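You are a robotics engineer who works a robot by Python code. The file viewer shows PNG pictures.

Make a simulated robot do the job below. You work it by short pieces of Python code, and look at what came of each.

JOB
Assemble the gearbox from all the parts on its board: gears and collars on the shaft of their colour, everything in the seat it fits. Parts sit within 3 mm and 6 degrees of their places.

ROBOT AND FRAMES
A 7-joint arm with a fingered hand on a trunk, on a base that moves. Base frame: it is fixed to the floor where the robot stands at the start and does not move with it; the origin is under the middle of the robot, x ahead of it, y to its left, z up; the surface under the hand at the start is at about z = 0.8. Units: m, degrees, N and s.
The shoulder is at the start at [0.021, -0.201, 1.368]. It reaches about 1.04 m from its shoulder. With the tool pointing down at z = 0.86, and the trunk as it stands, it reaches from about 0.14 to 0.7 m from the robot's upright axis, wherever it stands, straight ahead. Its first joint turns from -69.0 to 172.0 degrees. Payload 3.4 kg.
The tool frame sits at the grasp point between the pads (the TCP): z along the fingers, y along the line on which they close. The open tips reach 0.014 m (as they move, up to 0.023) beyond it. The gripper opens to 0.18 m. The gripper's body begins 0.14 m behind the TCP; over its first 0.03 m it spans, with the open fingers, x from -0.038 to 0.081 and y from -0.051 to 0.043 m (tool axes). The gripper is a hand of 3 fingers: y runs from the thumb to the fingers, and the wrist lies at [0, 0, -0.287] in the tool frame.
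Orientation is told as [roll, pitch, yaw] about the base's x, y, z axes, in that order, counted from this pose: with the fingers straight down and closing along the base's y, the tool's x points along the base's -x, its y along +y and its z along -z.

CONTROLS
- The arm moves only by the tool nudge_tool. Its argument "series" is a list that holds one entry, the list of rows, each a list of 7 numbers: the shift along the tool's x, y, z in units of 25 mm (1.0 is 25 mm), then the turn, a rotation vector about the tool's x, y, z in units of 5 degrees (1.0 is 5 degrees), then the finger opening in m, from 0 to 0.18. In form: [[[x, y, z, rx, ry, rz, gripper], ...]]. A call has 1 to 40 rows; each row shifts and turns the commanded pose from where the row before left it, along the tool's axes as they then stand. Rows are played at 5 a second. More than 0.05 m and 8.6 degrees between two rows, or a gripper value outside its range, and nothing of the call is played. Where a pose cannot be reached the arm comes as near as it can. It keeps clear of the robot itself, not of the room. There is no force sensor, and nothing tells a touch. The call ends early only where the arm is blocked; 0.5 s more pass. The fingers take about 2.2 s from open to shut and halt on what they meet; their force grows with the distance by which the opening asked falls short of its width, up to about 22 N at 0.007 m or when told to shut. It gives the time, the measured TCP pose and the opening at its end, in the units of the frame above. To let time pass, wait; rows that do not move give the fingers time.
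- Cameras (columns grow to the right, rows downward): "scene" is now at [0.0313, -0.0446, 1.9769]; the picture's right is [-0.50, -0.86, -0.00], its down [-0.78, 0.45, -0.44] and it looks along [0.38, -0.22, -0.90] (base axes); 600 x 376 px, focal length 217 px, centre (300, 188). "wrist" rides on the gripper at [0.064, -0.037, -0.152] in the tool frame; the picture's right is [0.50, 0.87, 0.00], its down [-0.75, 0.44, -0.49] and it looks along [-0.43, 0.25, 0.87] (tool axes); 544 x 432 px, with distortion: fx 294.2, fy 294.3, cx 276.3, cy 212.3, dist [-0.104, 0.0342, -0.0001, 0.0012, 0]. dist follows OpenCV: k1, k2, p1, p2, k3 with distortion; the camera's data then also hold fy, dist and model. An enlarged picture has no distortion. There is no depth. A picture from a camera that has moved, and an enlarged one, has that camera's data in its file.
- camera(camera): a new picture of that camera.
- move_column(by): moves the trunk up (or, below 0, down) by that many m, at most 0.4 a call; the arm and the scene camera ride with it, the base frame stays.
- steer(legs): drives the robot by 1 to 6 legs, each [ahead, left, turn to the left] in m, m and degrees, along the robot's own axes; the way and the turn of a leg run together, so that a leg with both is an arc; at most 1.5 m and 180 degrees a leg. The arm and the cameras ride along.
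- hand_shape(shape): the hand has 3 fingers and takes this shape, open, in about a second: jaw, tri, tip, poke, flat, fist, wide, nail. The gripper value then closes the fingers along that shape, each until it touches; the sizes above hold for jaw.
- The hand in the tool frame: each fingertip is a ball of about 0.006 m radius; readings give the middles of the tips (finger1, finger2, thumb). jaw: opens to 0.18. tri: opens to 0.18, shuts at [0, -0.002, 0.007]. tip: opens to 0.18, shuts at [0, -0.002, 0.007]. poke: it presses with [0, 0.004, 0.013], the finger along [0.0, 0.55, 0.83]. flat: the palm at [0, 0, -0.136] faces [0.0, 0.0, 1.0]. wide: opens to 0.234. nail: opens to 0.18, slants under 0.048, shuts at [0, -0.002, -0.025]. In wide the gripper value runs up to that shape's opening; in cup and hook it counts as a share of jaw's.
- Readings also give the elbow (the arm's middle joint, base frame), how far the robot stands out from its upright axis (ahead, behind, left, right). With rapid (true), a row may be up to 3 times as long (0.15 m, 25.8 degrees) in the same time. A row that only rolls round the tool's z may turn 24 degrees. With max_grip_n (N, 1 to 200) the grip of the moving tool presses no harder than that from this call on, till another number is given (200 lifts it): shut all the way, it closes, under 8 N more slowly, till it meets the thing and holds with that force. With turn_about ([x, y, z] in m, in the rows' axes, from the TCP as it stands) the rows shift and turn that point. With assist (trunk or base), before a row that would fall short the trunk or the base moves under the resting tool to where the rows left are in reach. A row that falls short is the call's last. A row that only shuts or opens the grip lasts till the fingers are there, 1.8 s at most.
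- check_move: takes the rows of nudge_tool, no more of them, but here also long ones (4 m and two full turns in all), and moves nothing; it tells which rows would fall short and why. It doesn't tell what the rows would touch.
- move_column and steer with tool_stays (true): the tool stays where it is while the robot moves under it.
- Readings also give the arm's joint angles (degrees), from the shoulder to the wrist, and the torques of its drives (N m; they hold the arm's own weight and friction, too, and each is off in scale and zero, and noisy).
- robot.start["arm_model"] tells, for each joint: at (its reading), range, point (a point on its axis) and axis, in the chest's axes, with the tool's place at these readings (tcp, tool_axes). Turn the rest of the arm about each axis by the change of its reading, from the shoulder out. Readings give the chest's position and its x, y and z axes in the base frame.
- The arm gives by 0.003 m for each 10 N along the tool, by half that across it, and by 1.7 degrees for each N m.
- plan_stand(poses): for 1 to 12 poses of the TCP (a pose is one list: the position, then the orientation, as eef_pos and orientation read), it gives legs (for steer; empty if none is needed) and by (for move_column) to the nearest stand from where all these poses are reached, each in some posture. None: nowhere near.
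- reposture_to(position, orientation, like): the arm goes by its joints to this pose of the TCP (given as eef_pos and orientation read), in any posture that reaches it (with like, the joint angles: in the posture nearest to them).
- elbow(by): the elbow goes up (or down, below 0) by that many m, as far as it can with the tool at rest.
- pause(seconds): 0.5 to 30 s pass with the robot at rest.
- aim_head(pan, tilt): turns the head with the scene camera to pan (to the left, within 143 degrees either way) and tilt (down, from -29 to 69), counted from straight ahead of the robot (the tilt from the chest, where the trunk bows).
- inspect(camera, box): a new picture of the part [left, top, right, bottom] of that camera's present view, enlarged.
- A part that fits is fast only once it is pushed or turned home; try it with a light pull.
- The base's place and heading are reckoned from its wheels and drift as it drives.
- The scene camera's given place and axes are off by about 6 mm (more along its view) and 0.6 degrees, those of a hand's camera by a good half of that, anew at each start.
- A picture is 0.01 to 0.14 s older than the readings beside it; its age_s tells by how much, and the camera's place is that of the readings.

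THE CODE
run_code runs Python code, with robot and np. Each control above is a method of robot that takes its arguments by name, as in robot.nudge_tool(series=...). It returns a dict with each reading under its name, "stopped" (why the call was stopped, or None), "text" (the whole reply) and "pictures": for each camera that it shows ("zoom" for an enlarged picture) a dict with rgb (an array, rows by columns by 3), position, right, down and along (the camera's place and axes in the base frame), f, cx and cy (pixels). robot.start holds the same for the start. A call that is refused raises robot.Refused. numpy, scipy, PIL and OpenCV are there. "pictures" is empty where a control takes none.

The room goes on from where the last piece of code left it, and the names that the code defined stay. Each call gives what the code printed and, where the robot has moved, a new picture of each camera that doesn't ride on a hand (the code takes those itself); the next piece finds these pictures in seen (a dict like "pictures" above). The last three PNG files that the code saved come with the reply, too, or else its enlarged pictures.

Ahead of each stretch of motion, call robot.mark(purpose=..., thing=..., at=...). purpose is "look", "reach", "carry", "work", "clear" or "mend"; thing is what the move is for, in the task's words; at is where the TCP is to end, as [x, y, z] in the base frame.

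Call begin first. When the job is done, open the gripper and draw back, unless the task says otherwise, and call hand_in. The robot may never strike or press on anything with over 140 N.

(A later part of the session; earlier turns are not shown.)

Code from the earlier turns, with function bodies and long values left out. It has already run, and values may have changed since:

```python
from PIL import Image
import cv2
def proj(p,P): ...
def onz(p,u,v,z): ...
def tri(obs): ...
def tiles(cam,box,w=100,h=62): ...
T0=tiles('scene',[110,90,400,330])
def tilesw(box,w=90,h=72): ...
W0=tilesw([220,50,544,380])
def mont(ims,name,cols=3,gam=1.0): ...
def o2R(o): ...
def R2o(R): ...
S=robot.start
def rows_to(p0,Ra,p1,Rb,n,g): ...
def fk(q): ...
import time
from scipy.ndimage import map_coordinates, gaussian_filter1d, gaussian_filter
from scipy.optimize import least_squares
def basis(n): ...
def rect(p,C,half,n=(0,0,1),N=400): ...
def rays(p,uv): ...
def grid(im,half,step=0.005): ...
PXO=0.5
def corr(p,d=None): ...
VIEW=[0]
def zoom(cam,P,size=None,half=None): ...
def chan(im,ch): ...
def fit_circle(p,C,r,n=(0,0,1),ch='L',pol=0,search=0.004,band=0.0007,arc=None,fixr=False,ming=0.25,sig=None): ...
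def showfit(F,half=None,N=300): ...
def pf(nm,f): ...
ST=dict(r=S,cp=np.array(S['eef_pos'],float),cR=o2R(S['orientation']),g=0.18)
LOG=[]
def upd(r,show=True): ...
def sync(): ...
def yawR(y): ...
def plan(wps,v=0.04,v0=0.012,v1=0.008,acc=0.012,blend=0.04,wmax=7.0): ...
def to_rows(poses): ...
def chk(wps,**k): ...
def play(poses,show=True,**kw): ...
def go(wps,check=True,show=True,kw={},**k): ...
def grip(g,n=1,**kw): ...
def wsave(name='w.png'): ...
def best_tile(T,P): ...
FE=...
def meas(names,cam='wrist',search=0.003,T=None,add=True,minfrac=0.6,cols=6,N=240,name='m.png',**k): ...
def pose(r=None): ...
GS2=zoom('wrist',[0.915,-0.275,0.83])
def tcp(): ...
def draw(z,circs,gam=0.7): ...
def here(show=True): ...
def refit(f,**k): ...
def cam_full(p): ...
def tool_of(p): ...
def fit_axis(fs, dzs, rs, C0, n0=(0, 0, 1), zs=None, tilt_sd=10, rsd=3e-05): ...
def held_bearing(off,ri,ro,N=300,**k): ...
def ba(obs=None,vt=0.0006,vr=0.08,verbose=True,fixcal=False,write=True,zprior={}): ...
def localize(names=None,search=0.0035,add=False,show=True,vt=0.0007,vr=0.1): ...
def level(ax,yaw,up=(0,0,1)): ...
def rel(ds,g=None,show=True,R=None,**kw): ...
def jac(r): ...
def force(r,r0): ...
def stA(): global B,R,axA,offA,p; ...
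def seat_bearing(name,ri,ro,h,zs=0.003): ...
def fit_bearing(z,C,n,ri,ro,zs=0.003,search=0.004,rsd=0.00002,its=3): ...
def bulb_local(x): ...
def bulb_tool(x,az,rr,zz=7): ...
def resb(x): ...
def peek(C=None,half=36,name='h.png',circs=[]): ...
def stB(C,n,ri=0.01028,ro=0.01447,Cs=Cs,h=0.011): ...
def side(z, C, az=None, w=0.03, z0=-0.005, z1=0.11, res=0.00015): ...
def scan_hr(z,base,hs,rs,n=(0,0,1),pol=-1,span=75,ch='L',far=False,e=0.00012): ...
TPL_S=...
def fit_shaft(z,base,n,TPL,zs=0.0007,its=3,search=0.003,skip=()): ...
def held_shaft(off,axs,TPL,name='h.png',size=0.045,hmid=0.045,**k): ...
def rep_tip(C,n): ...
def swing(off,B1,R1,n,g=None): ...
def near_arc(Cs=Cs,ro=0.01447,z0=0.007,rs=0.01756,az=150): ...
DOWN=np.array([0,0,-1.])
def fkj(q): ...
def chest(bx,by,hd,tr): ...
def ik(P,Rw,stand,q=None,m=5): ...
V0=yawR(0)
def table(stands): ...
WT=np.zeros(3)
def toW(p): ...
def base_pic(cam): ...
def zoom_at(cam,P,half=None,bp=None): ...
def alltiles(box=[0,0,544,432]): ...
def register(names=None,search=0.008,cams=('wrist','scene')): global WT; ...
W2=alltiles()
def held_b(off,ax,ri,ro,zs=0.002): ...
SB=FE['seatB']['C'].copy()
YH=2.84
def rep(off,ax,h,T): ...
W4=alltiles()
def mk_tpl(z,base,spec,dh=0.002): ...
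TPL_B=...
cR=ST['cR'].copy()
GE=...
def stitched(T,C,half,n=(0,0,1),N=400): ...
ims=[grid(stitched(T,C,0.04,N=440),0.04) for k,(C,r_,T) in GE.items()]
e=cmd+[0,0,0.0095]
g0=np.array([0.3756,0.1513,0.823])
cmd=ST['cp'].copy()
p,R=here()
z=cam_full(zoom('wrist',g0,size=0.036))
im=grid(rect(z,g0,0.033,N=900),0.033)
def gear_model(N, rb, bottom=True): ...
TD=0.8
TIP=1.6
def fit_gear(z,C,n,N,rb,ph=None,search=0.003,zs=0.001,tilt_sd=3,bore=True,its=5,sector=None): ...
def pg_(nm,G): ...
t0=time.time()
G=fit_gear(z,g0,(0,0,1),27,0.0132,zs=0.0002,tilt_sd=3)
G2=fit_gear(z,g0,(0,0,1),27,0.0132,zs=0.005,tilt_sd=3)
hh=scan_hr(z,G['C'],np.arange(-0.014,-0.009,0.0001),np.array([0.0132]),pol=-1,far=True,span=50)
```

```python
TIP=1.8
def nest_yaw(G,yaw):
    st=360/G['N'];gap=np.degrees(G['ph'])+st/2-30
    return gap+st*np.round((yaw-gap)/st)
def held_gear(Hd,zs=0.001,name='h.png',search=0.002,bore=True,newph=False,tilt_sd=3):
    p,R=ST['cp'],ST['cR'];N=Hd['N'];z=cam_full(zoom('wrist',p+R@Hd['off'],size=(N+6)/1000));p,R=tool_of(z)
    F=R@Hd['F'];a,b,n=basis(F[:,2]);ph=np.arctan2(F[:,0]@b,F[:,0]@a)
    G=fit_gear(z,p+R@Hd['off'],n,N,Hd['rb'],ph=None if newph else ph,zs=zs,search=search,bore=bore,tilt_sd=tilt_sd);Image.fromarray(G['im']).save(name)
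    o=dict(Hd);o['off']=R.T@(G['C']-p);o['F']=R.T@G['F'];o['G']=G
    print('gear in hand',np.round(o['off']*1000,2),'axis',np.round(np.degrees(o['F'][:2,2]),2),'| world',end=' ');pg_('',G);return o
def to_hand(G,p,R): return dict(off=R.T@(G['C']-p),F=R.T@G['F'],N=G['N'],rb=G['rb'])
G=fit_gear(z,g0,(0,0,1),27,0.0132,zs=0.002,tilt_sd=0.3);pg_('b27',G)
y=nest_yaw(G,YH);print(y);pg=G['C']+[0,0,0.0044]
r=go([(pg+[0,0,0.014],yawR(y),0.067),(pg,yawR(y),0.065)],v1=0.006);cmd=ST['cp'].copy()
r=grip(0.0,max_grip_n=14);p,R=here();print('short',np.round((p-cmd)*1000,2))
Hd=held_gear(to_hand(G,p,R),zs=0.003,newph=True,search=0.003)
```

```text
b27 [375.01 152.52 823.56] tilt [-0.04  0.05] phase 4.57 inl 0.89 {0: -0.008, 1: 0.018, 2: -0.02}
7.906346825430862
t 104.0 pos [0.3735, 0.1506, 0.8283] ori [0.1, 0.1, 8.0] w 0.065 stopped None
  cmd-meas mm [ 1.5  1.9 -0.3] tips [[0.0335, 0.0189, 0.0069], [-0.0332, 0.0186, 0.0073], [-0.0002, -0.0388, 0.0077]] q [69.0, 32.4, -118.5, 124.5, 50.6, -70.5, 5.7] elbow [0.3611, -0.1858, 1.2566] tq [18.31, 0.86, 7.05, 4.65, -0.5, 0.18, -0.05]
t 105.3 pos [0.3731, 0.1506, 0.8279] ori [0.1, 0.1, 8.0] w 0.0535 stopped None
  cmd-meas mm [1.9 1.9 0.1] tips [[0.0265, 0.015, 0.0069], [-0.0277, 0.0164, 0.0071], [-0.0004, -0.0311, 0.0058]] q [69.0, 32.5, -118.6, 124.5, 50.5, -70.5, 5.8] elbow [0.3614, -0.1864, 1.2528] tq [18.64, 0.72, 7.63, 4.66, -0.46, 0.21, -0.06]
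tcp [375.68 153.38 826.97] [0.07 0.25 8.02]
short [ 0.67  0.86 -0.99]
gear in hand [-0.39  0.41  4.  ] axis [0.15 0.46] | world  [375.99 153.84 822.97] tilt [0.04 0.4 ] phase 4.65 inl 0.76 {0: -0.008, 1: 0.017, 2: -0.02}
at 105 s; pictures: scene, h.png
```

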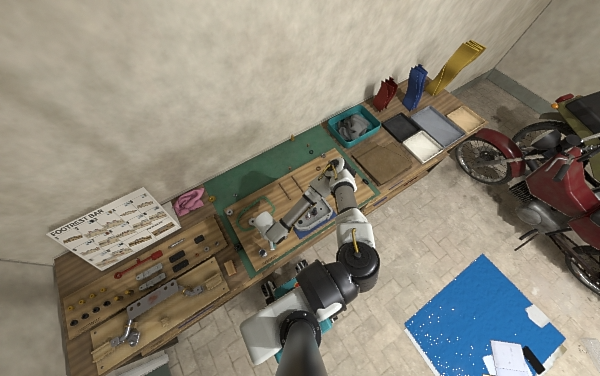

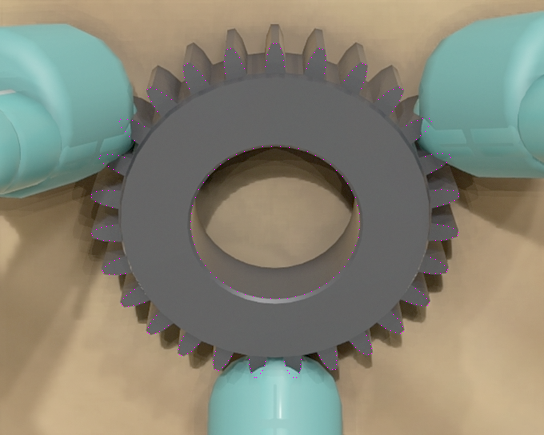

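```python
SS=FE['seatS']['C'].copy();TH=0.012
SH=dict(B=dict(base=SB+[0,0,-0.0084],n=np.array([0,0,1.]),T=TPL_B),S=dict(base=SS+[0,0,-0.0096],n=np.array([0,0,1.]),T=TPL_S))
def see_shaft(k,skip=(),name='h1.png',zs=0.0007,show=True,search=0.002):
    s=SH[k];z=cam_full(zoom('wrist',s['base']+[0,0,0.055],size=0.035))
    B,n,e,c=fit_shaft(z,s['base'],(0,0,1),s['T'],skip=skip,zs=zs,search=search)
    if show: Image.fromarray(draw(z,[(B+t[0]*n,t[1],n) for i,t in enumerate(s['T']) if i not in skip],gam=0.55)).save(name)
    print('shaft',k,'base off',np.round((B-s['base'])*1000,2),'tilt',np.round(np.degrees(n[:2]),2),round(e,3),c);return B,n
def gear_pose(Hd,T,yaw):
    # tool pose that puts the centre of the gear's underside at T, level
    ax=Hd['F'][:,2];Rg=level(ax,yaw);return np.array(T)-Rg@(Hd['off']-TH*ax),Rg
robot.mark(purpose='carry',thing='black gear, 27 teeth',at=[0.3846,-0.113,0.861])
pg,Rg=gear_pose(Hd,[SB[0],SB[1],0.919],YH)
r=go([(p+[0,0,0.06],R),([0.38,0.07,0.94],None),([pg[0],pg[1]+0.02,0.94],Rg),(pg,Rg)],v0=0.006)
cmd=ST['cp'].copy();p,R=localize();print('short',np.round((p-cmd)*1000,2));wsave()
Hd=held_gear(Hd);Bs,ns=see_shaft('S')
```

```text
t 108.0 pos [0.3818, -0.1155, 0.9352] ori [0.3, -0.2, 3.1] w 0.0531 stopped None
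  cmd-meas mm [ 2.5  1.8 -0.2] tips [[0.0265, 0.015, 0.0069], [-0.0277, 0.0164, 0.0071], [-0.0004, -0.0311, 0.0058]] q [83.1, 77.0, -117.4, 137.6, 62.2, -68.8, -26.9] elbow [0.1604, -0.3703, 1.367] tq [11.94, 2.39, 8.06, 3.41, -0.58, 0.05, -0.1]
loc {'rimA': 0.2, 'rimB': 0.1, 'rimC': 0.2, 'rimD': 0.2, 'rimE': 0.2, 'rimF': 0.2, 'rimG': 0.2, 'dowN': 0.4, 'gseat': 0.1, 'seatD': 0.1} dv [-0.8 -0.5 -0.5] [-0.02  0.03 -0.02] 
 tcp [ 383.57 -114.61  934.62] [ 0.38 -0.03  3.11]
short [-0.71 -0.9  -0.38]
gear in hand [-0.25  0.51  4.06] axis [0.3  0.62] | world  [ 383.79 -114.06  930.56] tilt [-0.34  0.22] phase 0.09 inl 0.69 {0: 0.015, 1: -0.016, 2: 0.019}
shaft S base off [ 1.69  3.79 -1.46] tilt [-0.68 -2.05] 0.085 3
at 108 s; pictures: scene, w.png, h.png, h1.png
```

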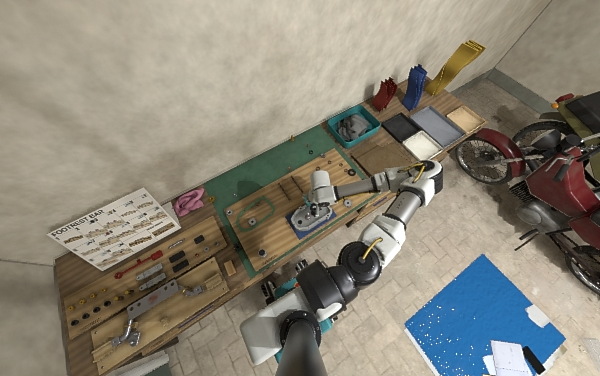

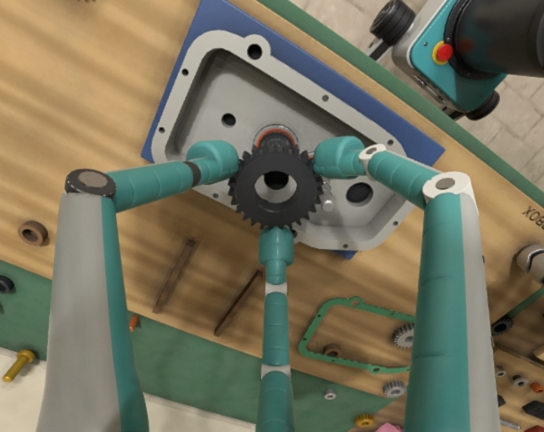

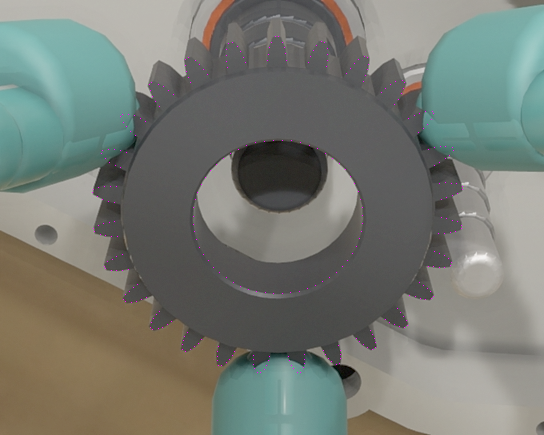

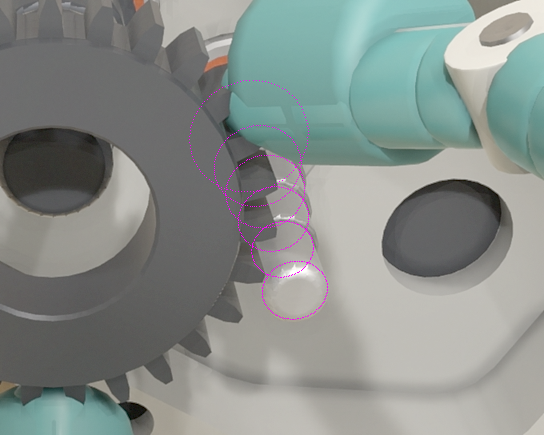

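```python
def gear_bottom(Hd): G=Hd['G'];return G['C']-TH*G['n']
pg,Rg=gear_pose(Hd,[SB[0],SB[1],0.872],YH)
r=go([(pg+[0,0,0.036],Rg),(pg,Rg)],v1=0.005,v=0.012,v0=0.006,blend=0.005)
cmd=ST['cp'].copy();p,R=localize();print('short',np.round((p-cmd)*1000,2));REF=LOG[-1]
Hd=held_gear(Hd,bore=False);Bb,nb=see_shaft('B',skip=(2,3,4))
gb=gear_bottom(Hd);print('gear - shaft axis',np.round((gb-(Bb+nb*(0.857-Bb[2])/nb[2]))*1000,2))
```

```text
t 109.7 pos [0.3826, -0.1152, 0.8891] ori [0.7, 0.2, 2.6] w 0.0529 stopped None
  cmd-meas mm [ 1.8  1.4 -1. ] tips [[0.0265, 0.015, 0.0069], [-0.0277, 0.0164, 0.0071], [-0.0004, -0.0311, 0.0058]] q [81.5, 73.5, -122.8, 133.0, 58.0, -62.9, -24.7] elbow [0.1807, -0.3634, 1.3552] tq [12.86, 2.08, 7.42, 3.62, -0.54, 0.11, -0.01]
loc {'rimA': 0.3, 'rimB': 0.1, 'rimC': 0.2, 'rimD': 0.1, 'rimF': 0.1, 'rimG': 0.2, 'dowN': 0.3, 'dowF': 0.2, 'seatD': 0.2} dv [-1.7 -1.3 -1.2] [ 0.09 -0.03  0.03] 
 tcp [ 384.32 -114.16  888.18] [0.65 0.41 2.6 ]
short [-0.11 -0.34  0.12]
gear in hand [-0.35  0.66  4.02] axis [0.32 0.58] | world  [ 384.61 -113.44  884.16] tilt [ 0.09 -0.06] phase 12.66 inl 0.65 {0: 0.006, 1: -0.014}
shaft B base off [-2.86 -2.99  0.65] tilt [2.25 2.47] 0.078 3
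gear - shaft axis [ 1.76  1.64 15.16]
at 110 s; pictures: scene, h.png, h1.png
```

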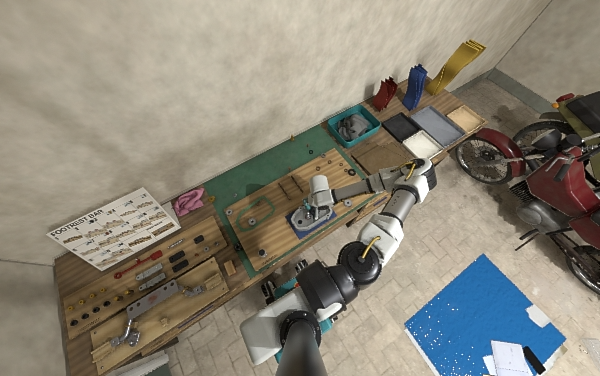

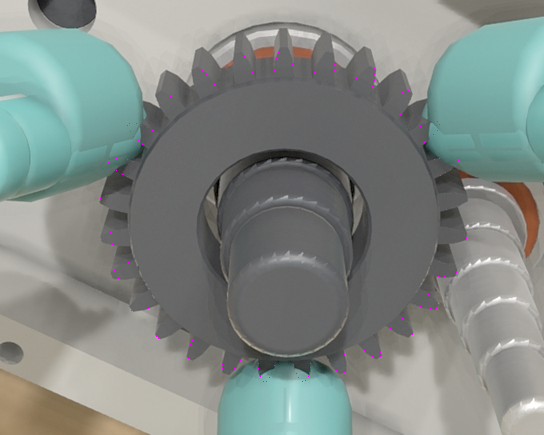

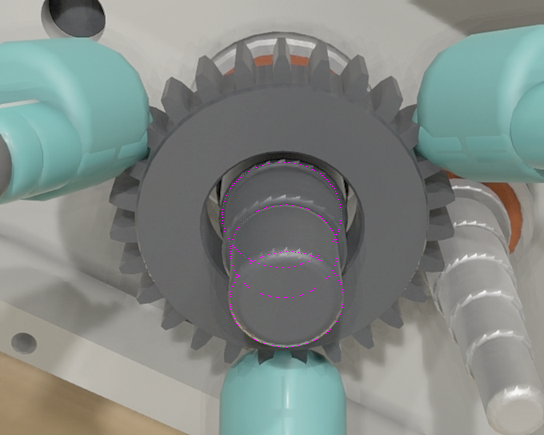

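```python
robot.mark(purpose='work',thing='black gear, 27 teeth',at=[0.3846,-0.113,0.865])
r=rel([[0,0.1,-d] for d in(4,8,11,13.5,15.5,17.5,19.5,21)]);cmd=ST['cp'].copy();cR=ST['cR'].copy()
p,R=localize();print(force(LOG[-1],REF),'short',np.round((p-cmd)*1000,2))
Hd=held_gear(Hd,bore=False,zs=0.002);print('bottom',np.round((gear_bottom(Hd)-SB)*1000,2))
```

```text
t 111.9 pos [0.3826, -0.1145, 0.8677] ori [0.7, 0.2, 2.6] w 0.0521 stopped None
  cmd-meas mm [ 1.7  0.4 -0.5] tips [[0.0274, 0.0163, 0.0072], [-0.0277, 0.0164, 0.0071], [-0.0004, -0.0311, 0.0058]] q [79.0, 71.9, -123.3, 130.7, 55.8, -60.7, -23.7] elbow [0.1865, -0.361, 1.3491] tq [12.75, 2.55, 7.72, 3.71, -0.32, 0.2, -0.07]
loc {'rimA': 0.4, 'rimB': 0.1, 'rimC': 0.3, 'rimD': 0.1, 'rimG': 0.3, 'dowN': 0.2, 'dowF': 0.1, 'seatD': 0.2} dv [-1.5 -2.4 -0.2] [-0.03  0.01  0.01] 
 tcp [ 384.07 -113.92  867.2 ] [0.63 0.42 2.58]
[ 0.7 -0.5 -0.6] short [-0.25  0.14  0.02]
gear in hand [-0.7   1.03  4.29] axis [-0.02  0.45] | world  [ 384.69 -112.82  862.92] tilt [ 0.45 -0.17] phase 11.98 inl 0.64 {0: 0.008, 1: -0.018}
bottom [-0.03  0.47 13.28]
at 112 s; pictures: scene, h.png
```

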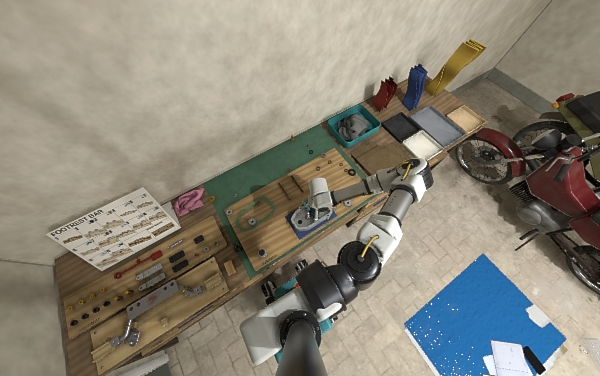

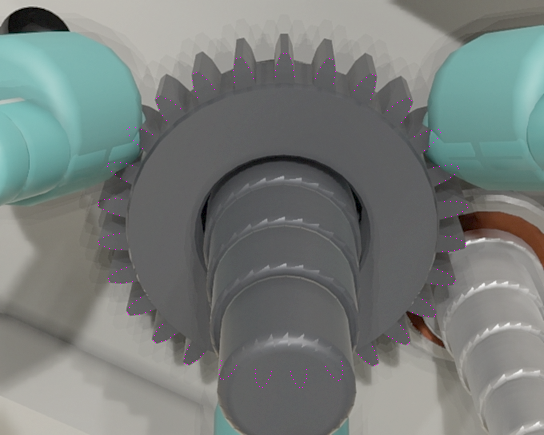

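```python
r=grip(0.063);p,R=localize()
def see_gear(k,N,rb,C,name='h.png',ph=None,zs=0.002,search=0.002,bore=False,tilt_sd=3):
    z=cam_full(zoom('wrist',C,size=(N+6)/1000));G=fit_gear(z,C,(0,0,1),N,rb,ph=ph,zs=zs,search=search,bore=bore,tilt_sd=tilt_sd);Image.fromarray(G['im']).save(name)
    pg_(k,G);print('   top - (axis, floor)',np.round((G['C']-[C[0],C[1],SB[2]])*1000,2));return G
PL={}
PL['b27']=see_gear('b27',27,0.0132,SB+[0,0,0.0185],search=0.003)
```

```text
t 113.1 pos [0.383, -0.1142, 0.868] ori [0.7, 0.2, 2.6] w 0.0626 stopped None
  cmd-meas mm [ 1.1  0.3 -0.8] tips [[0.0316, 0.0191, 0.0071], [-0.0324, 0.0186, 0.007], [0.0005, -0.0379, 0.007]] q [79.0, 71.9, -123.3, 130.7, 55.8, -60.7, -23.8] elbow [0.1859, -0.3593, 1.347] tq [13.13, 3.58, 7.05, 3.52, -0.36, 0.08, -0.07]
loc {'rimA': 0.4, 'rimB': 0.1, 'rimC': 0.3, 'rimD': 0.1, 'rimG': 0.4, 'dowN': 0.4, 'dowF': 0.3, 'seatD': 0.2} dv [-1.5 -2.3 -0.1] [0.01 0.03 0.03] 
 tcp [ 384.52 -113.59  867.5 ] [0.66 0.43 2.6 ]
b27 [ 384.71 -112.91  856.23] tilt [0.06 0.1 ] phase 13.06 inl 0.74 {0: 0.005, 1: -0.017}
   top - (axis, floor) [ 0.08  0.35 18.59]
at 113 s; pictures: scene, h.png
```

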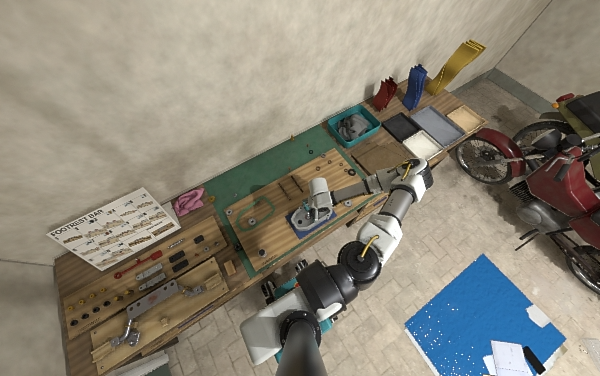

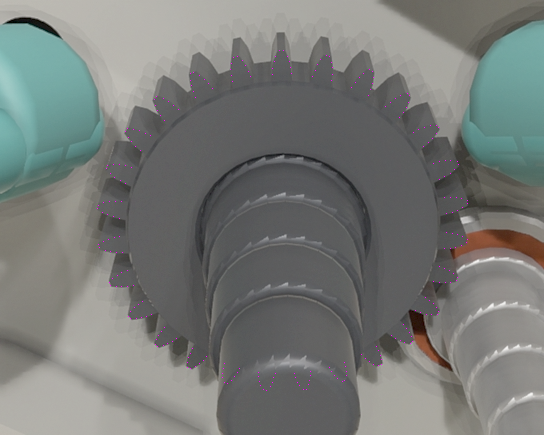

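```python
def sample_tiles(T,P):
    out=np.zeros(P.shape[:-1]+(3,),np.uint8);best=np.full(P.shape[:-1],-1.)
    for t in T:
        q=cam_full(t);uv=(proj(q,P)-PXO).astype(np.float32);H,W=q['rgb'].shape[:2]
        m_=np.minimum(np.minimum(uv[...,0],W-1-uv[...,0]),np.minimum(uv[...,1],H-1-uv[...,1]));k=(m_>best)&(m_>=0)&((P-q['position'])@q['along']>0)
        if k.any(): out[k]=cv2.remap(q['rgb'],uv[...,0],uv[...,1],cv2.INTER_CUBIC)[k];best[k]=m_[k]
    return out
zs_=cam_full(zoom('scene',[0.912,-0.273,0.83],half=16))
C=[0.912,-0.273,0.7973]
ims=[grid(stitched(T,C,0.06,N=600),0.06) for T in(W0,[GS2],W4)]+[grid(rect(zs_,C,0.06,N=600),0.06)]
mont(ims+[zs_],'m.png',cols=3,gam=0.7)
```

```text
at 113 s; pictures: m.png
```

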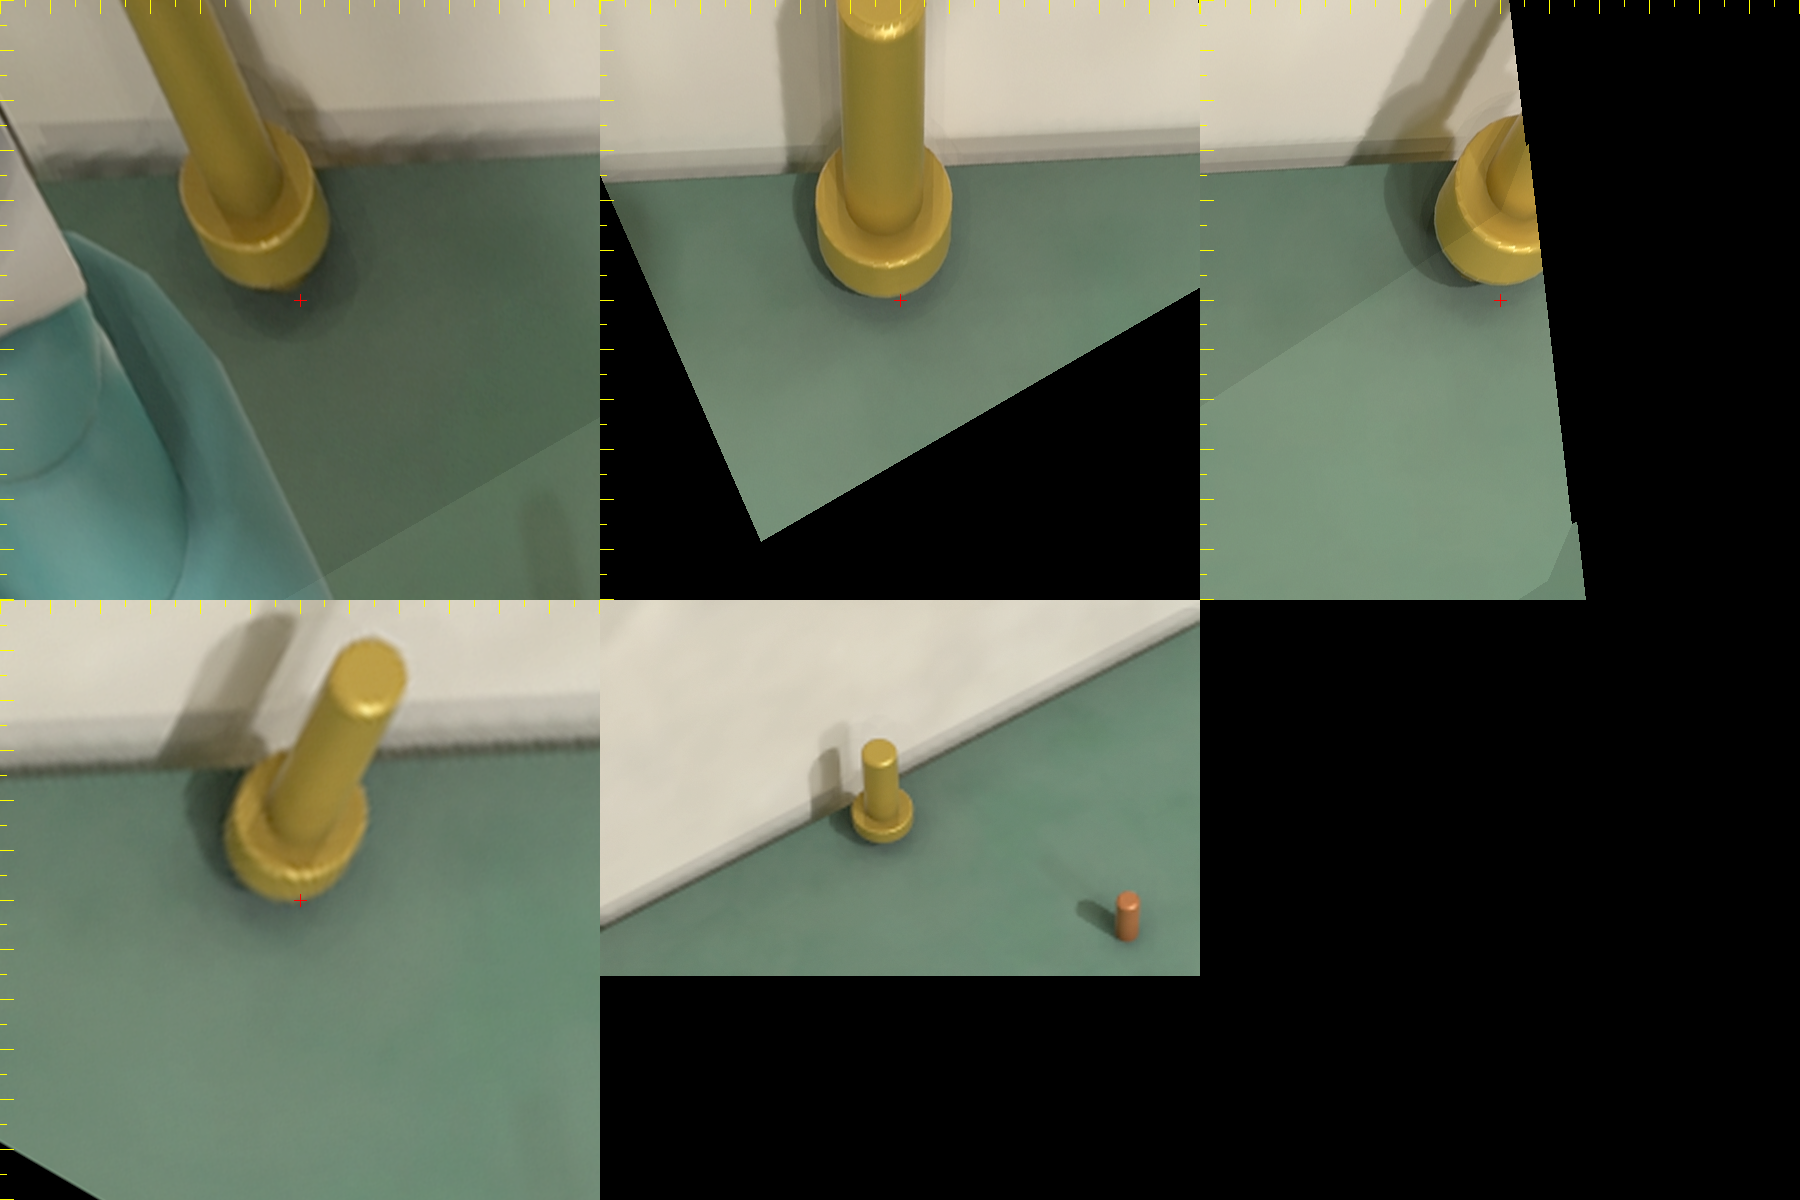

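View /workdir/runs/start0/m.png

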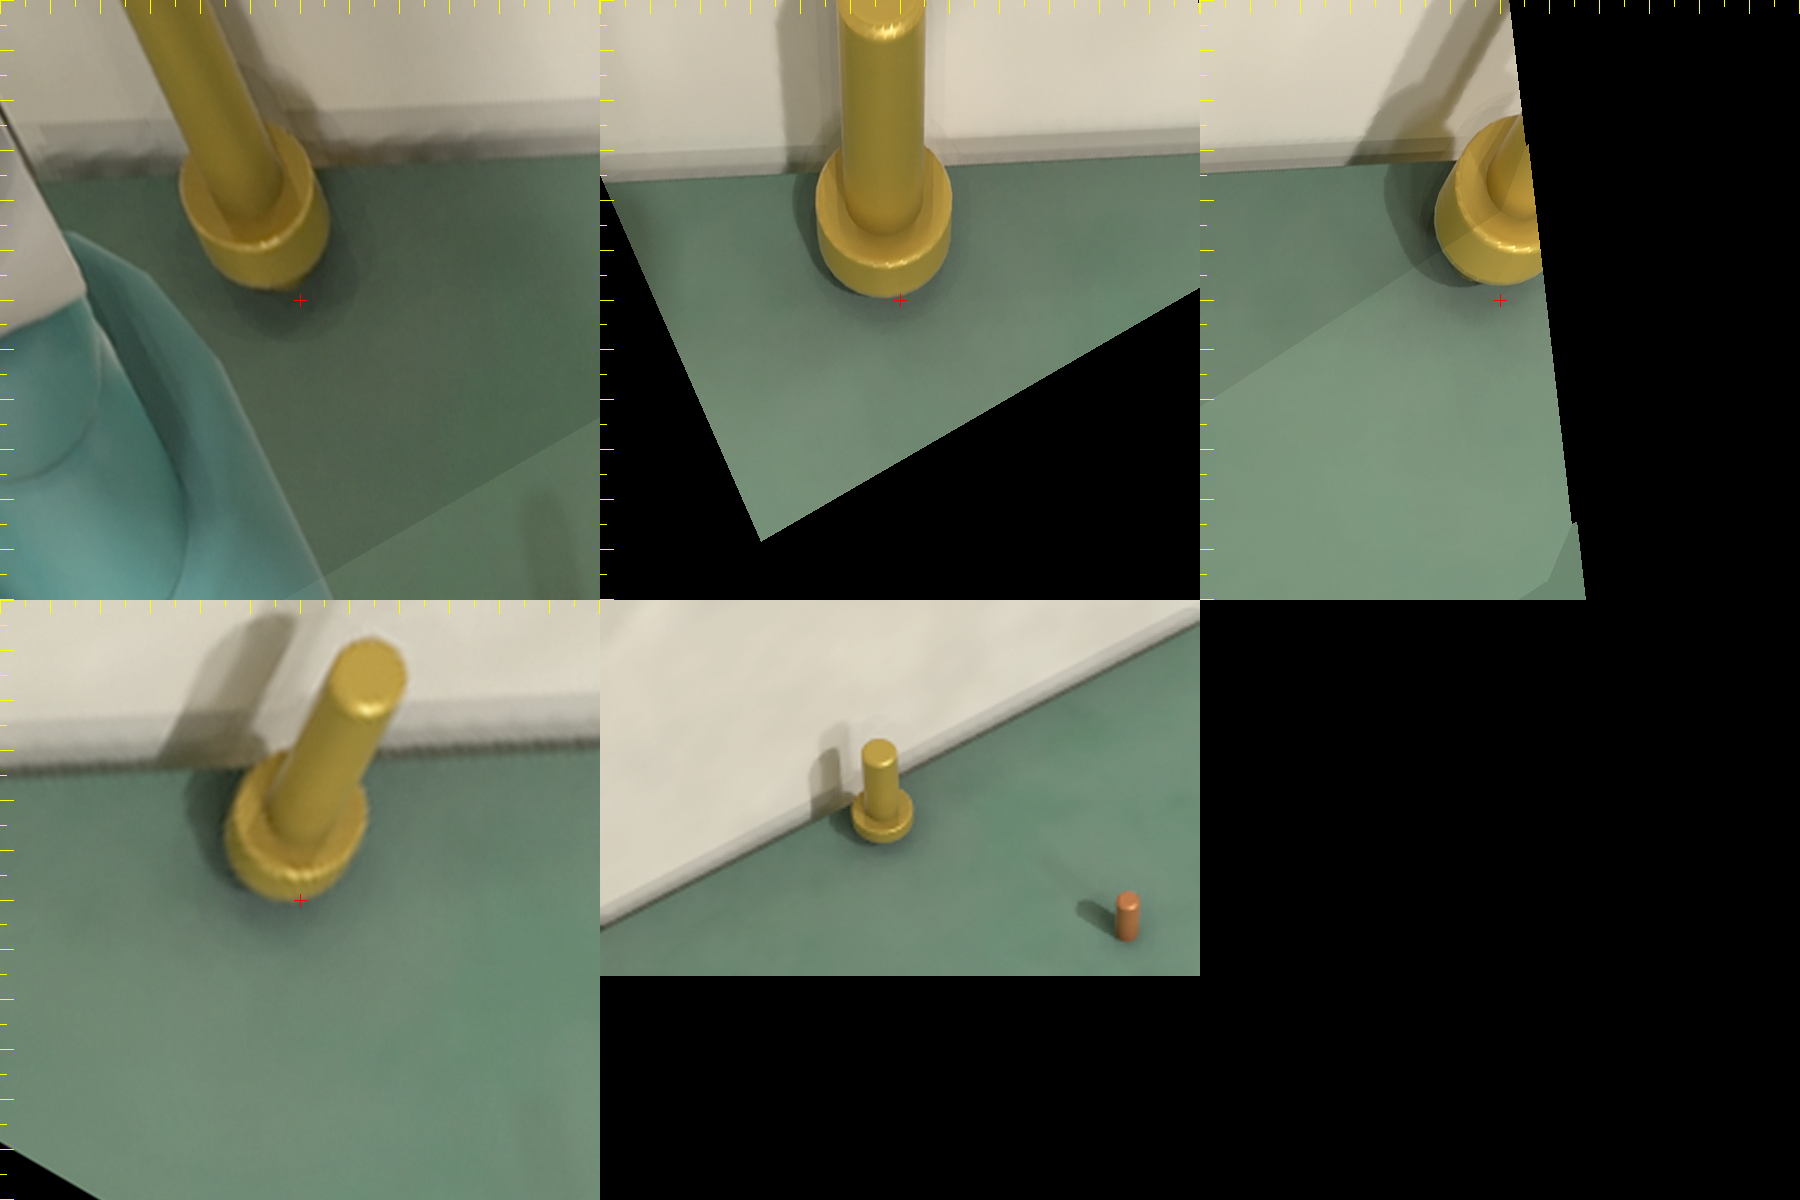

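```python
Tn=[toW(t) for t in tiles('scene',[170,20,400,200])]
for t in Tn: t['cam']='scene';t['view']=('scene',VIEW[0])
def wall_img(T,xw,res=0.002):
    Y,Zz=np.meshgrid(np.arange(0.35,-0.55,-res),np.arange(1.2,0.8,-res));X=xw+(Y+0.273)*-np.tan(np.radians(2.84))
    return sample_tiles(T,np.stack([X,Y,Zz],-1))
def hp(im):
    g=np.log(im.astype(float).mean(-1)+1);ok=(im.min(-1)>110)&(im[...,0].astype(int)>=im[...,1].astype(int)-3);ok=cv2.erode(ok.astype(np.uint8),np.ones((7,7)))>0
    w=ok.astype(float);h=gaussian_filter(g*w,1)/(gaussian_filter(w,1)+1e-6)-gaussian_filter(g*w,6)/(gaussian_filter(w,6)+1e-6);return np.clip(h,-0.012,0.012),ok
for A_,B_,nm in((T0,Tn,'scene-scene'),(W4,Tn,'w4-scene'),(W2,Tn,'w2-scene')):
    o=[]
    for xw in np.arange(0.93,1.03,0.01):
        a,oa=hp(wall_img(A_,xw));b,ob=hp(wall_img(B_,xw));k=oa&ob;o.append(round(float(np.corrcoef(a[k],b[k])[0,1]),2) if k.sum()>100 else None)
    print(nm,o)
mont([wall_img(T,0.96) for T in(T0,Tn,W4,W2)],'m.png',cols=2,gam=2)
```

```text
scene-scene [0.37, 0.46, 0.54, 0.54, 0.49, 0.41, 0.32, 0.23, 0.14, 0.08]
w4-scene [-0.03, 0.0, 0.13, -0.0, -0.05, -0.01, 0.0, -0.04, -0.03, -0.0]
w2-scene [-0.09, -0.09, 0.08, 0.04, 0.03, 0.06, -0.0, 0.04, 0.09, 0.09]
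at 113 s; pictures: m.png
```

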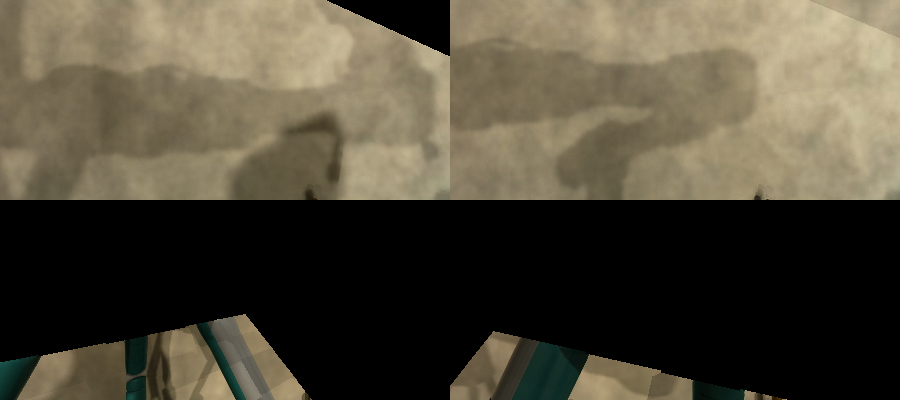

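```python
Tb=[toW(t) for t in tiles('scene',[230,170,440,330])]
for t in Tb: t['cam']='scene';t['view']=('scene',VIEW[0])
def plan_img(T,z,x0=0.0,x1=0.55,y0=-0.85,y1=0.6,res=0.0012):
    X,Y=np.meshgrid(np.arange(x1,x0,-res),np.arange(y1,y0,-res),indexing='ij');im=sample_tiles(T,np.stack([X,Y,np.full_like(X,z)],-1))
    for x in np.arange(0.2,0.41,0.05): im[int((x1-x)/res),::8]=(255,255,0)
    for y in np.arange(-0.8,0.6,0.2): im[::8,int((y1-y)/res)]=(255,255,0)
    return im
mont([plan_img(T0,0.2),plan_img(Tb,0.2)],'m.png',cols=1,gam=0.7)
```

```text
at 113 s; pictures: m.png
```

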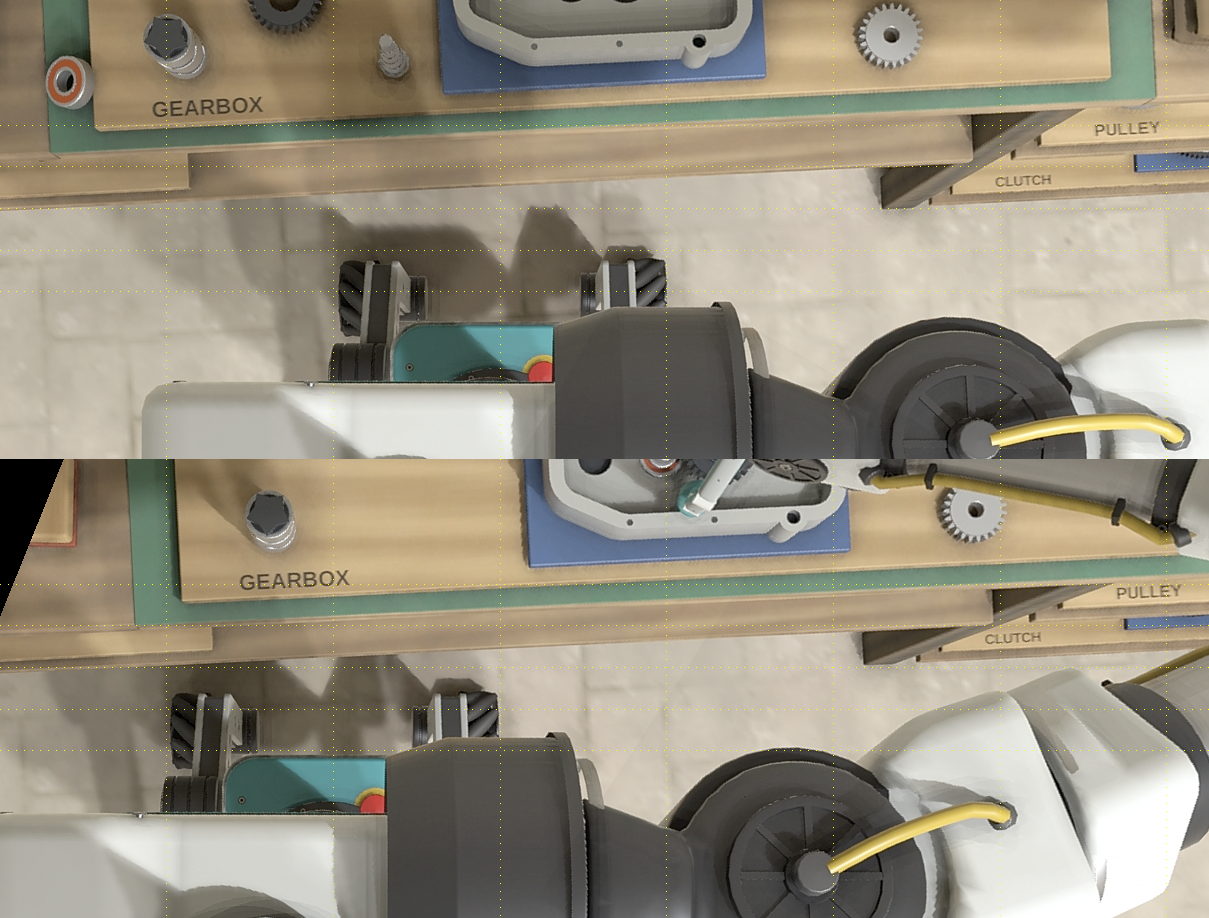

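```python
def lean(yaw,deg,az):
    return level(DOWN,yaw,up=np.array([np.sin(np.radians(deg))*np.cos(np.radians(az)),np.sin(np.radians(deg))*np.sin(np.radians(az)),np.cos(np.radians(deg))]))
TG=dict(gs14=[([0.918,-0.27,0.85],lean(33,14,183)),([0.90,-0.27,0.90],lean(33,14,183))],gs20=[([0.918,-0.27,0.85],lean(33,20,183))],s15=[([0.695,-0.374,0.826],V0)],dow1=[([0.718,-0.144,0.82],V0)],dow2=[([0.812,-0.335,0.82],V0)],bcol=[([0.765,-0.328,0.812],V0)],
 seatS=[([0.3825,-0.071,z],V0) for z in(0.86,0.94)],gseat=[([0.387,-0.159,z],V0) for z in(0.87,0.92)],gseatL=[([0.387,-0.159,z],lean(123,14,273)) for z in(0.87,0.92)],gseatL2=[([0.387,-0.159,z],lean(-57,14,93)) for z in(0.87,0.92)],dowN=[([0.329,-0.167,z],V0) for z in(0.875,0.92)],dowF=[([0.44,-0.06,z],V0) for z in(0.875,0.94)])
stands=[(0.05,0,0),(0.05,-0.1,0),(0.05,-0.2,0),(0.04,-0.2,12),(0.06,-0.25,0),(0.04,0.1,15)]
print('       ','  '.join(str(s).ljust(16) for s in stands));table(stands)
```

```text
(0.05, 0, 0)      (0.05, -0.1, 0)   (0.05, -0.2, 0)   (0.04, -0.2, 12)  (0.06, -0.25, 0)  (0.04, 0.1, 15) 
gs14    .....#            ....##            .....#            ....##            .....#            ....##          
gs20    ...###            ...###            ....##            ...###            ....##            ...###          
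s15     ######            ######            ######            ######            ######            ######          
dow1    ######            ######            .#####            ######            ..####            ######          
dow2    ....##            ...###            ...###            ..####            ...###            ...###          
bcol    ..####            .#####            .#####            ######            .#####            .#####          
seatS   #.....            ###...            ######            ######            ######            ......          
gseat   #.....            ##....            ####..            ###...            ######            ......          
gseatL  #.....            #.....            ###...            ##....            ###...            #.....          
gseatL2 #.....            ###...            ######            ######            ######            #.....          
dowN    ......            #.....            ##....            #.....            ###...            ......          
dowF    ###...            ######            ######            ######            ######            #.....
at 113 s; pictures: none, as the robot has not moved
```

```python
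s0=dict(S['pictures']['scene']);s0['cam']='scene';s0=corr(s0)
for uv in((468,262),(383,338),(548,350),(440,165),(505,180),(490,215),(520,260)): print(uv,np.round(onz(s0,*uv,0.0),2),np.round(onz(s0,*uv,0.5),2))
print(chk([([p[0],p[1],0.943],yawR(YH)),([0.50,-0.22,0.945],yawR(-25),0.05),([0.64,-0.33,0.93],yawR(-57),0.046)]))
```

```text
(468, 262) [-0.46 -1.42  0.  ] [-0.34 -1.07  0.5 ]
(383, 338) [-0.53 -0.43  0.  ] [-0.38 -0.33  0.5 ]
(548, 350) [-1.19 -1.43 -0.  ] [-0.88 -1.08  0.5 ]
(440, 165) [ 0.37 -1.93  0.  ] [ 0.28 -1.45  0.5 ]
(505, 180) [-0.09 -2.37  0.  ] [-0.06 -1.78  0.5 ]
(490, 215) [-0.27 -1.93  0.  ] [-0.19 -1.45  0.5 ]
(520, 260) [-0.68 -1.82  0.  ] [-0.49 -1.37  0.5 ]
every row is in reach
at 113 s; pictures: scene
```

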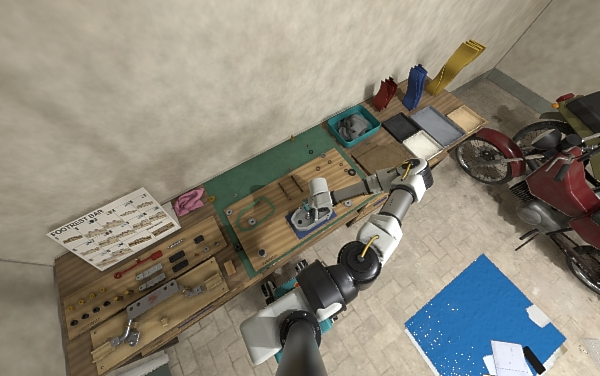

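```python
robot.mark(purpose='reach',thing='silver gear, 15 teeth',at=[0.695,-0.3743,0.828])
YS=YH-60
r=go([([p[0],p[1],0.943],yawR(YH)),([0.50,-0.22,0.945],yawR(-25),0.05),([0.64,-0.33,0.93],yawR(YS),0.046)],v0=0.008,blend=0.02)
r=robot.steer(legs=[[0.028,-0.445,0]],tool_stays=True);upd(r);print(r['text']);wsave()
```

```text
t 116.7 pos [0.6376, -0.3322, 0.9306] ori [0.5, 0.1, -57.1] w 0.0469 stopped None
  cmd-meas mm [ 2.4  2.2 -0.6] tips [[0.0266, 0.0158, 0.0069], [-0.0269, 0.0147, 0.0073], [0.0004, -0.0301, 0.0069]] q [85.1, 55.4, -109.6, 68.8, 96.1, -66.4, -20.3] elbow [0.2915, -0.3039, 1.3588] tq [23.1, 2.61, 7.76, -0.98, -0.49, 0.12, 0.01]
t 125.9 pos [0.6359, -0.3215, 0.9316] ori [0.5, 0.1, -57.0] w 0.0469 stopped None
  cmd-meas mm [ 4.1 -8.5 -1.6] tips [[0.0266, 0.0158, 0.0069], [-0.0269, 0.0147, 0.0073], [0.0004, -0.0301, 0.0069]] q [85.6, 28.6, -110.3, 96.8, 82.5, -68.0, 37.5] elbow [0.4274, -0.5984, 1.3561] tq [25.11, 0.63, 9.73, 0.67, -0.5, 0.01, 0.0]
t: 125.9
eef_pos: [0.6359, -0.3215, 0.9316]
orientation: [0.5, 0.1, -57.0]
width: 0.0469
shape: jaw
fingertips: [[0.0266, 0.0158, 0.0069], [-0.0269, 0.0147, 0.0073], [0.0004, -0.0301, 0.0069]]
joint angles: [85.6, 28.6, -110.3, 96.8, 82.5, -68.0, 37.5]
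joint torques: [25.11, 0.63, 9.73, 0.67, -0.5, 0.01, 0.0]
elbow: [0.4274, -0.5984, 1.3561]
trunk travel left (down, up): [-0.5, 0.042]
robot x, y, heading: [0.0573, -0.2389, 0.1]
stands out: [0.651, 0.281, 0.255, 0.442]
chest position: [0.0606, -0.242, 1.3945]
chest axes: [[1.0, 0.0022, -0.0045], [-0.0022, 1.0, 0.0033], [0.0045, -0.0033, 1.0]]
head pan, tilt: [-30.2, 63.8]
at 126 s; pictures: scene, w.png
```

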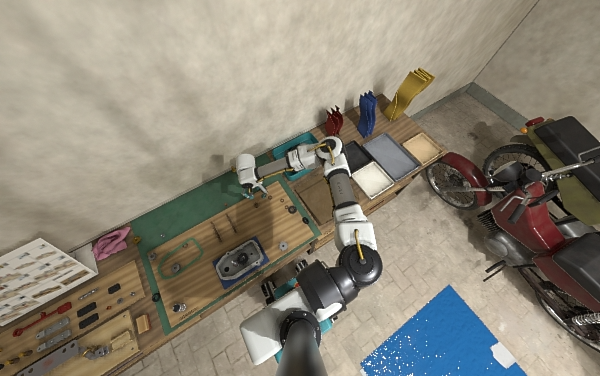

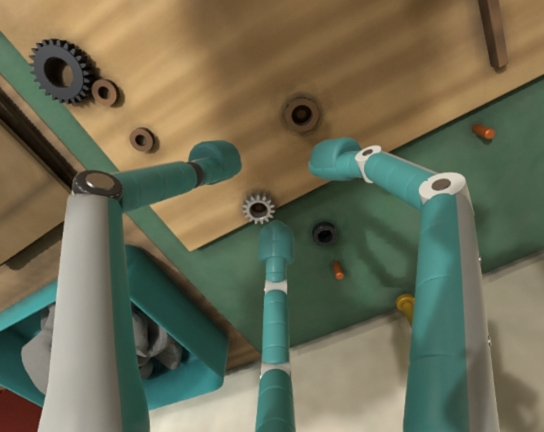

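```python
register(names=['ring1','s15','rimA','rimB','rimC','rimD','rimE','rimF','rimG'],search=0.014)
register(names=['ring1','s15','rimA','rimB','rimC','rimD','rimE','rimF','rimG'],search=0.004)
p,R=localize(names=['ring1','s15']);W5=alltiles()
g0=np.array([0.695,-0.3743,0.8238]);z=cam_full(zoom('wrist',g0,size=0.022));G=fit_gear(z,g0,(0,0,1),15,0.00914,zs=0.0005,tilt_sd=0.5);pg_('s15',G);Image.fromarray(G['im']).save('h.png');print(WT)
```

```text
wrist ring1 [-1.2 10. ]; wrist s15 [-1.5 10.1]; 
shift [  1.3 -10. ] 0.03 res 0.2
wrist ring1 [ 0.1 -0.1]; wrist s15 [-0.1  0.1]; 
shift [0. 0.] 0.02 res 0.2
loc {'ring1': 0.3, 's15': 0.1} dv [ 0.  -0.  -0.7] [-0.02 -0.01 -0.01] 
 tcp [ 638.97 -327.16  931.45] [  0.49   0.14 -56.83]
s15 [ 694.99 -374.18  824.01] tilt [-0.11  0.  ] phase 8.88 inl 0.97 {0: 0.014, 1: 0.02, 2: 0.02}
[ 0.00329625 -0.00723341  0.00102479]
at 126 s; pictures: h.png
```

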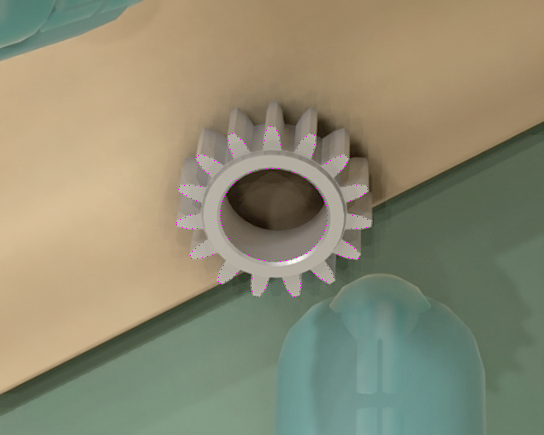

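```python
def tip_yaw(G,yaw):
    st=360/G['N'];t=np.degrees(G['ph'])-30
    return t+st*np.round((yaw-t)/st)
y=tip_yaw(G,YS+3);print(y);pg=G['C']+[0,0,0.0048]
r=go([(pg+[-0.004,0.003,0.05],yawR(y),0.046),(pg+[0,0,0.022],yawR(y),0.046)]);cmd=ST['cp'].copy()
p,R=here();print('short',np.round((p-cmd)*1000,2))
z=cam_full(zoom('wrist',G['C'],size=0.022));G=fit_gear(z,G['C'],(0,0,1),15,0.00914,zs=0.003,tilt_sd=0.3);pg_('s15',G)
y=tip_yaw(G,y);pg=G['C']+[0,0,0.0048]
r=go([(pg+[0,0,0.01],yawR(y),0.043),(pg,yawR(y),0.042)],v1=0.006);cmd=ST['cp'].copy()
r=grip(0.0,max_grip_n=10);p,R=here();print('short',np.round((p-cmd)*1000,2))
Hd=held_gear(to_hand(G,p,R),zs=0.003,newph=True,search=0.003)
```

```text
-45.121550145323376
t 128.4 pos [0.6919, -0.3709, 0.8504] ori [0.0, -0.3, -45.3] w 0.0469 stopped None
  cmd-meas mm [ 3.1 -3.3  0.4] tips [[0.0266, 0.0158, 0.0069], [-0.0269, 0.0147, 0.0073], [0.0004, -0.0301, 0.0069]] q [78.1, 24.2, -111.5, 76.3, 84.3, -62.1, 11.2] elbow [0.4314, -0.5698, 1.3089] tq [27.54, 1.41, 8.75, -0.09, -0.29, -0.03, -0.12]
tcp [ 695.86 -377.85  848.48] [ -0.09  -0.12 -45.21]
short [ 0.87 -3.66 -2.33]
s15 [ 695.88 -376.08  822.88] tilt [0.09 0.01] phase 8.87 inl 0.91 {0: -0.01, 1: -0.019, 2: 0.019}
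t 129.4 pos [0.6924, -0.3682, 0.831] ori [0.0, -0.3, -45.3] w 0.0424 stopped None
  cmd-meas mm [ 3.5 -7.9 -3.3] tips [[0.024, 0.0143, 0.008], [-0.0241, 0.0142, 0.0082], [-0.0006, -0.0273, 0.0073]] q [76.0, 22.7, -111.3, 73.3, 83.7, -61.0, 10.2] elbow [0.4311, -0.5564, 1.2938] tq [26.74, 0.68, 8.12, 0.33, -0.45, 0.16, -0.02]
t 130.9 pos [0.6922, -0.3683, 0.8305] ori [0.0, -0.3, -45.3] w 0.0316 stopped None
  cmd-meas mm [ 3.7 -7.8 -2.8] tips [[0.0167, 0.0102, 0.0069], [-0.0154, 0.0097, 0.0072], [-0.0005, -0.0231, 0.0073]] q [76.0, 22.8, -111.4, 73.3, 83.7, -60.9, 10.2] elbow [0.4284, -0.5589, 1.296] tq [27.59, 0.8, 8.19, 0.02, -0.41, 0.12, -0.08]
tcp [ 695.96 -375.44  828.41] [-2.000e-02 -1.200e-01 -4.523e+01]
short [0.08 0.63 0.74]
gear in hand [ 1.46 -1.73  4.95] axis [0.46 0.07] | world  [ 693.71 -375.63  823.46] tilt [-0.34  0.48] phase 13.02 inl 0.79 {0: -0.008, 1: -0.02, 2: -0.02}
at 131 s; pictures: scene, h.png
```

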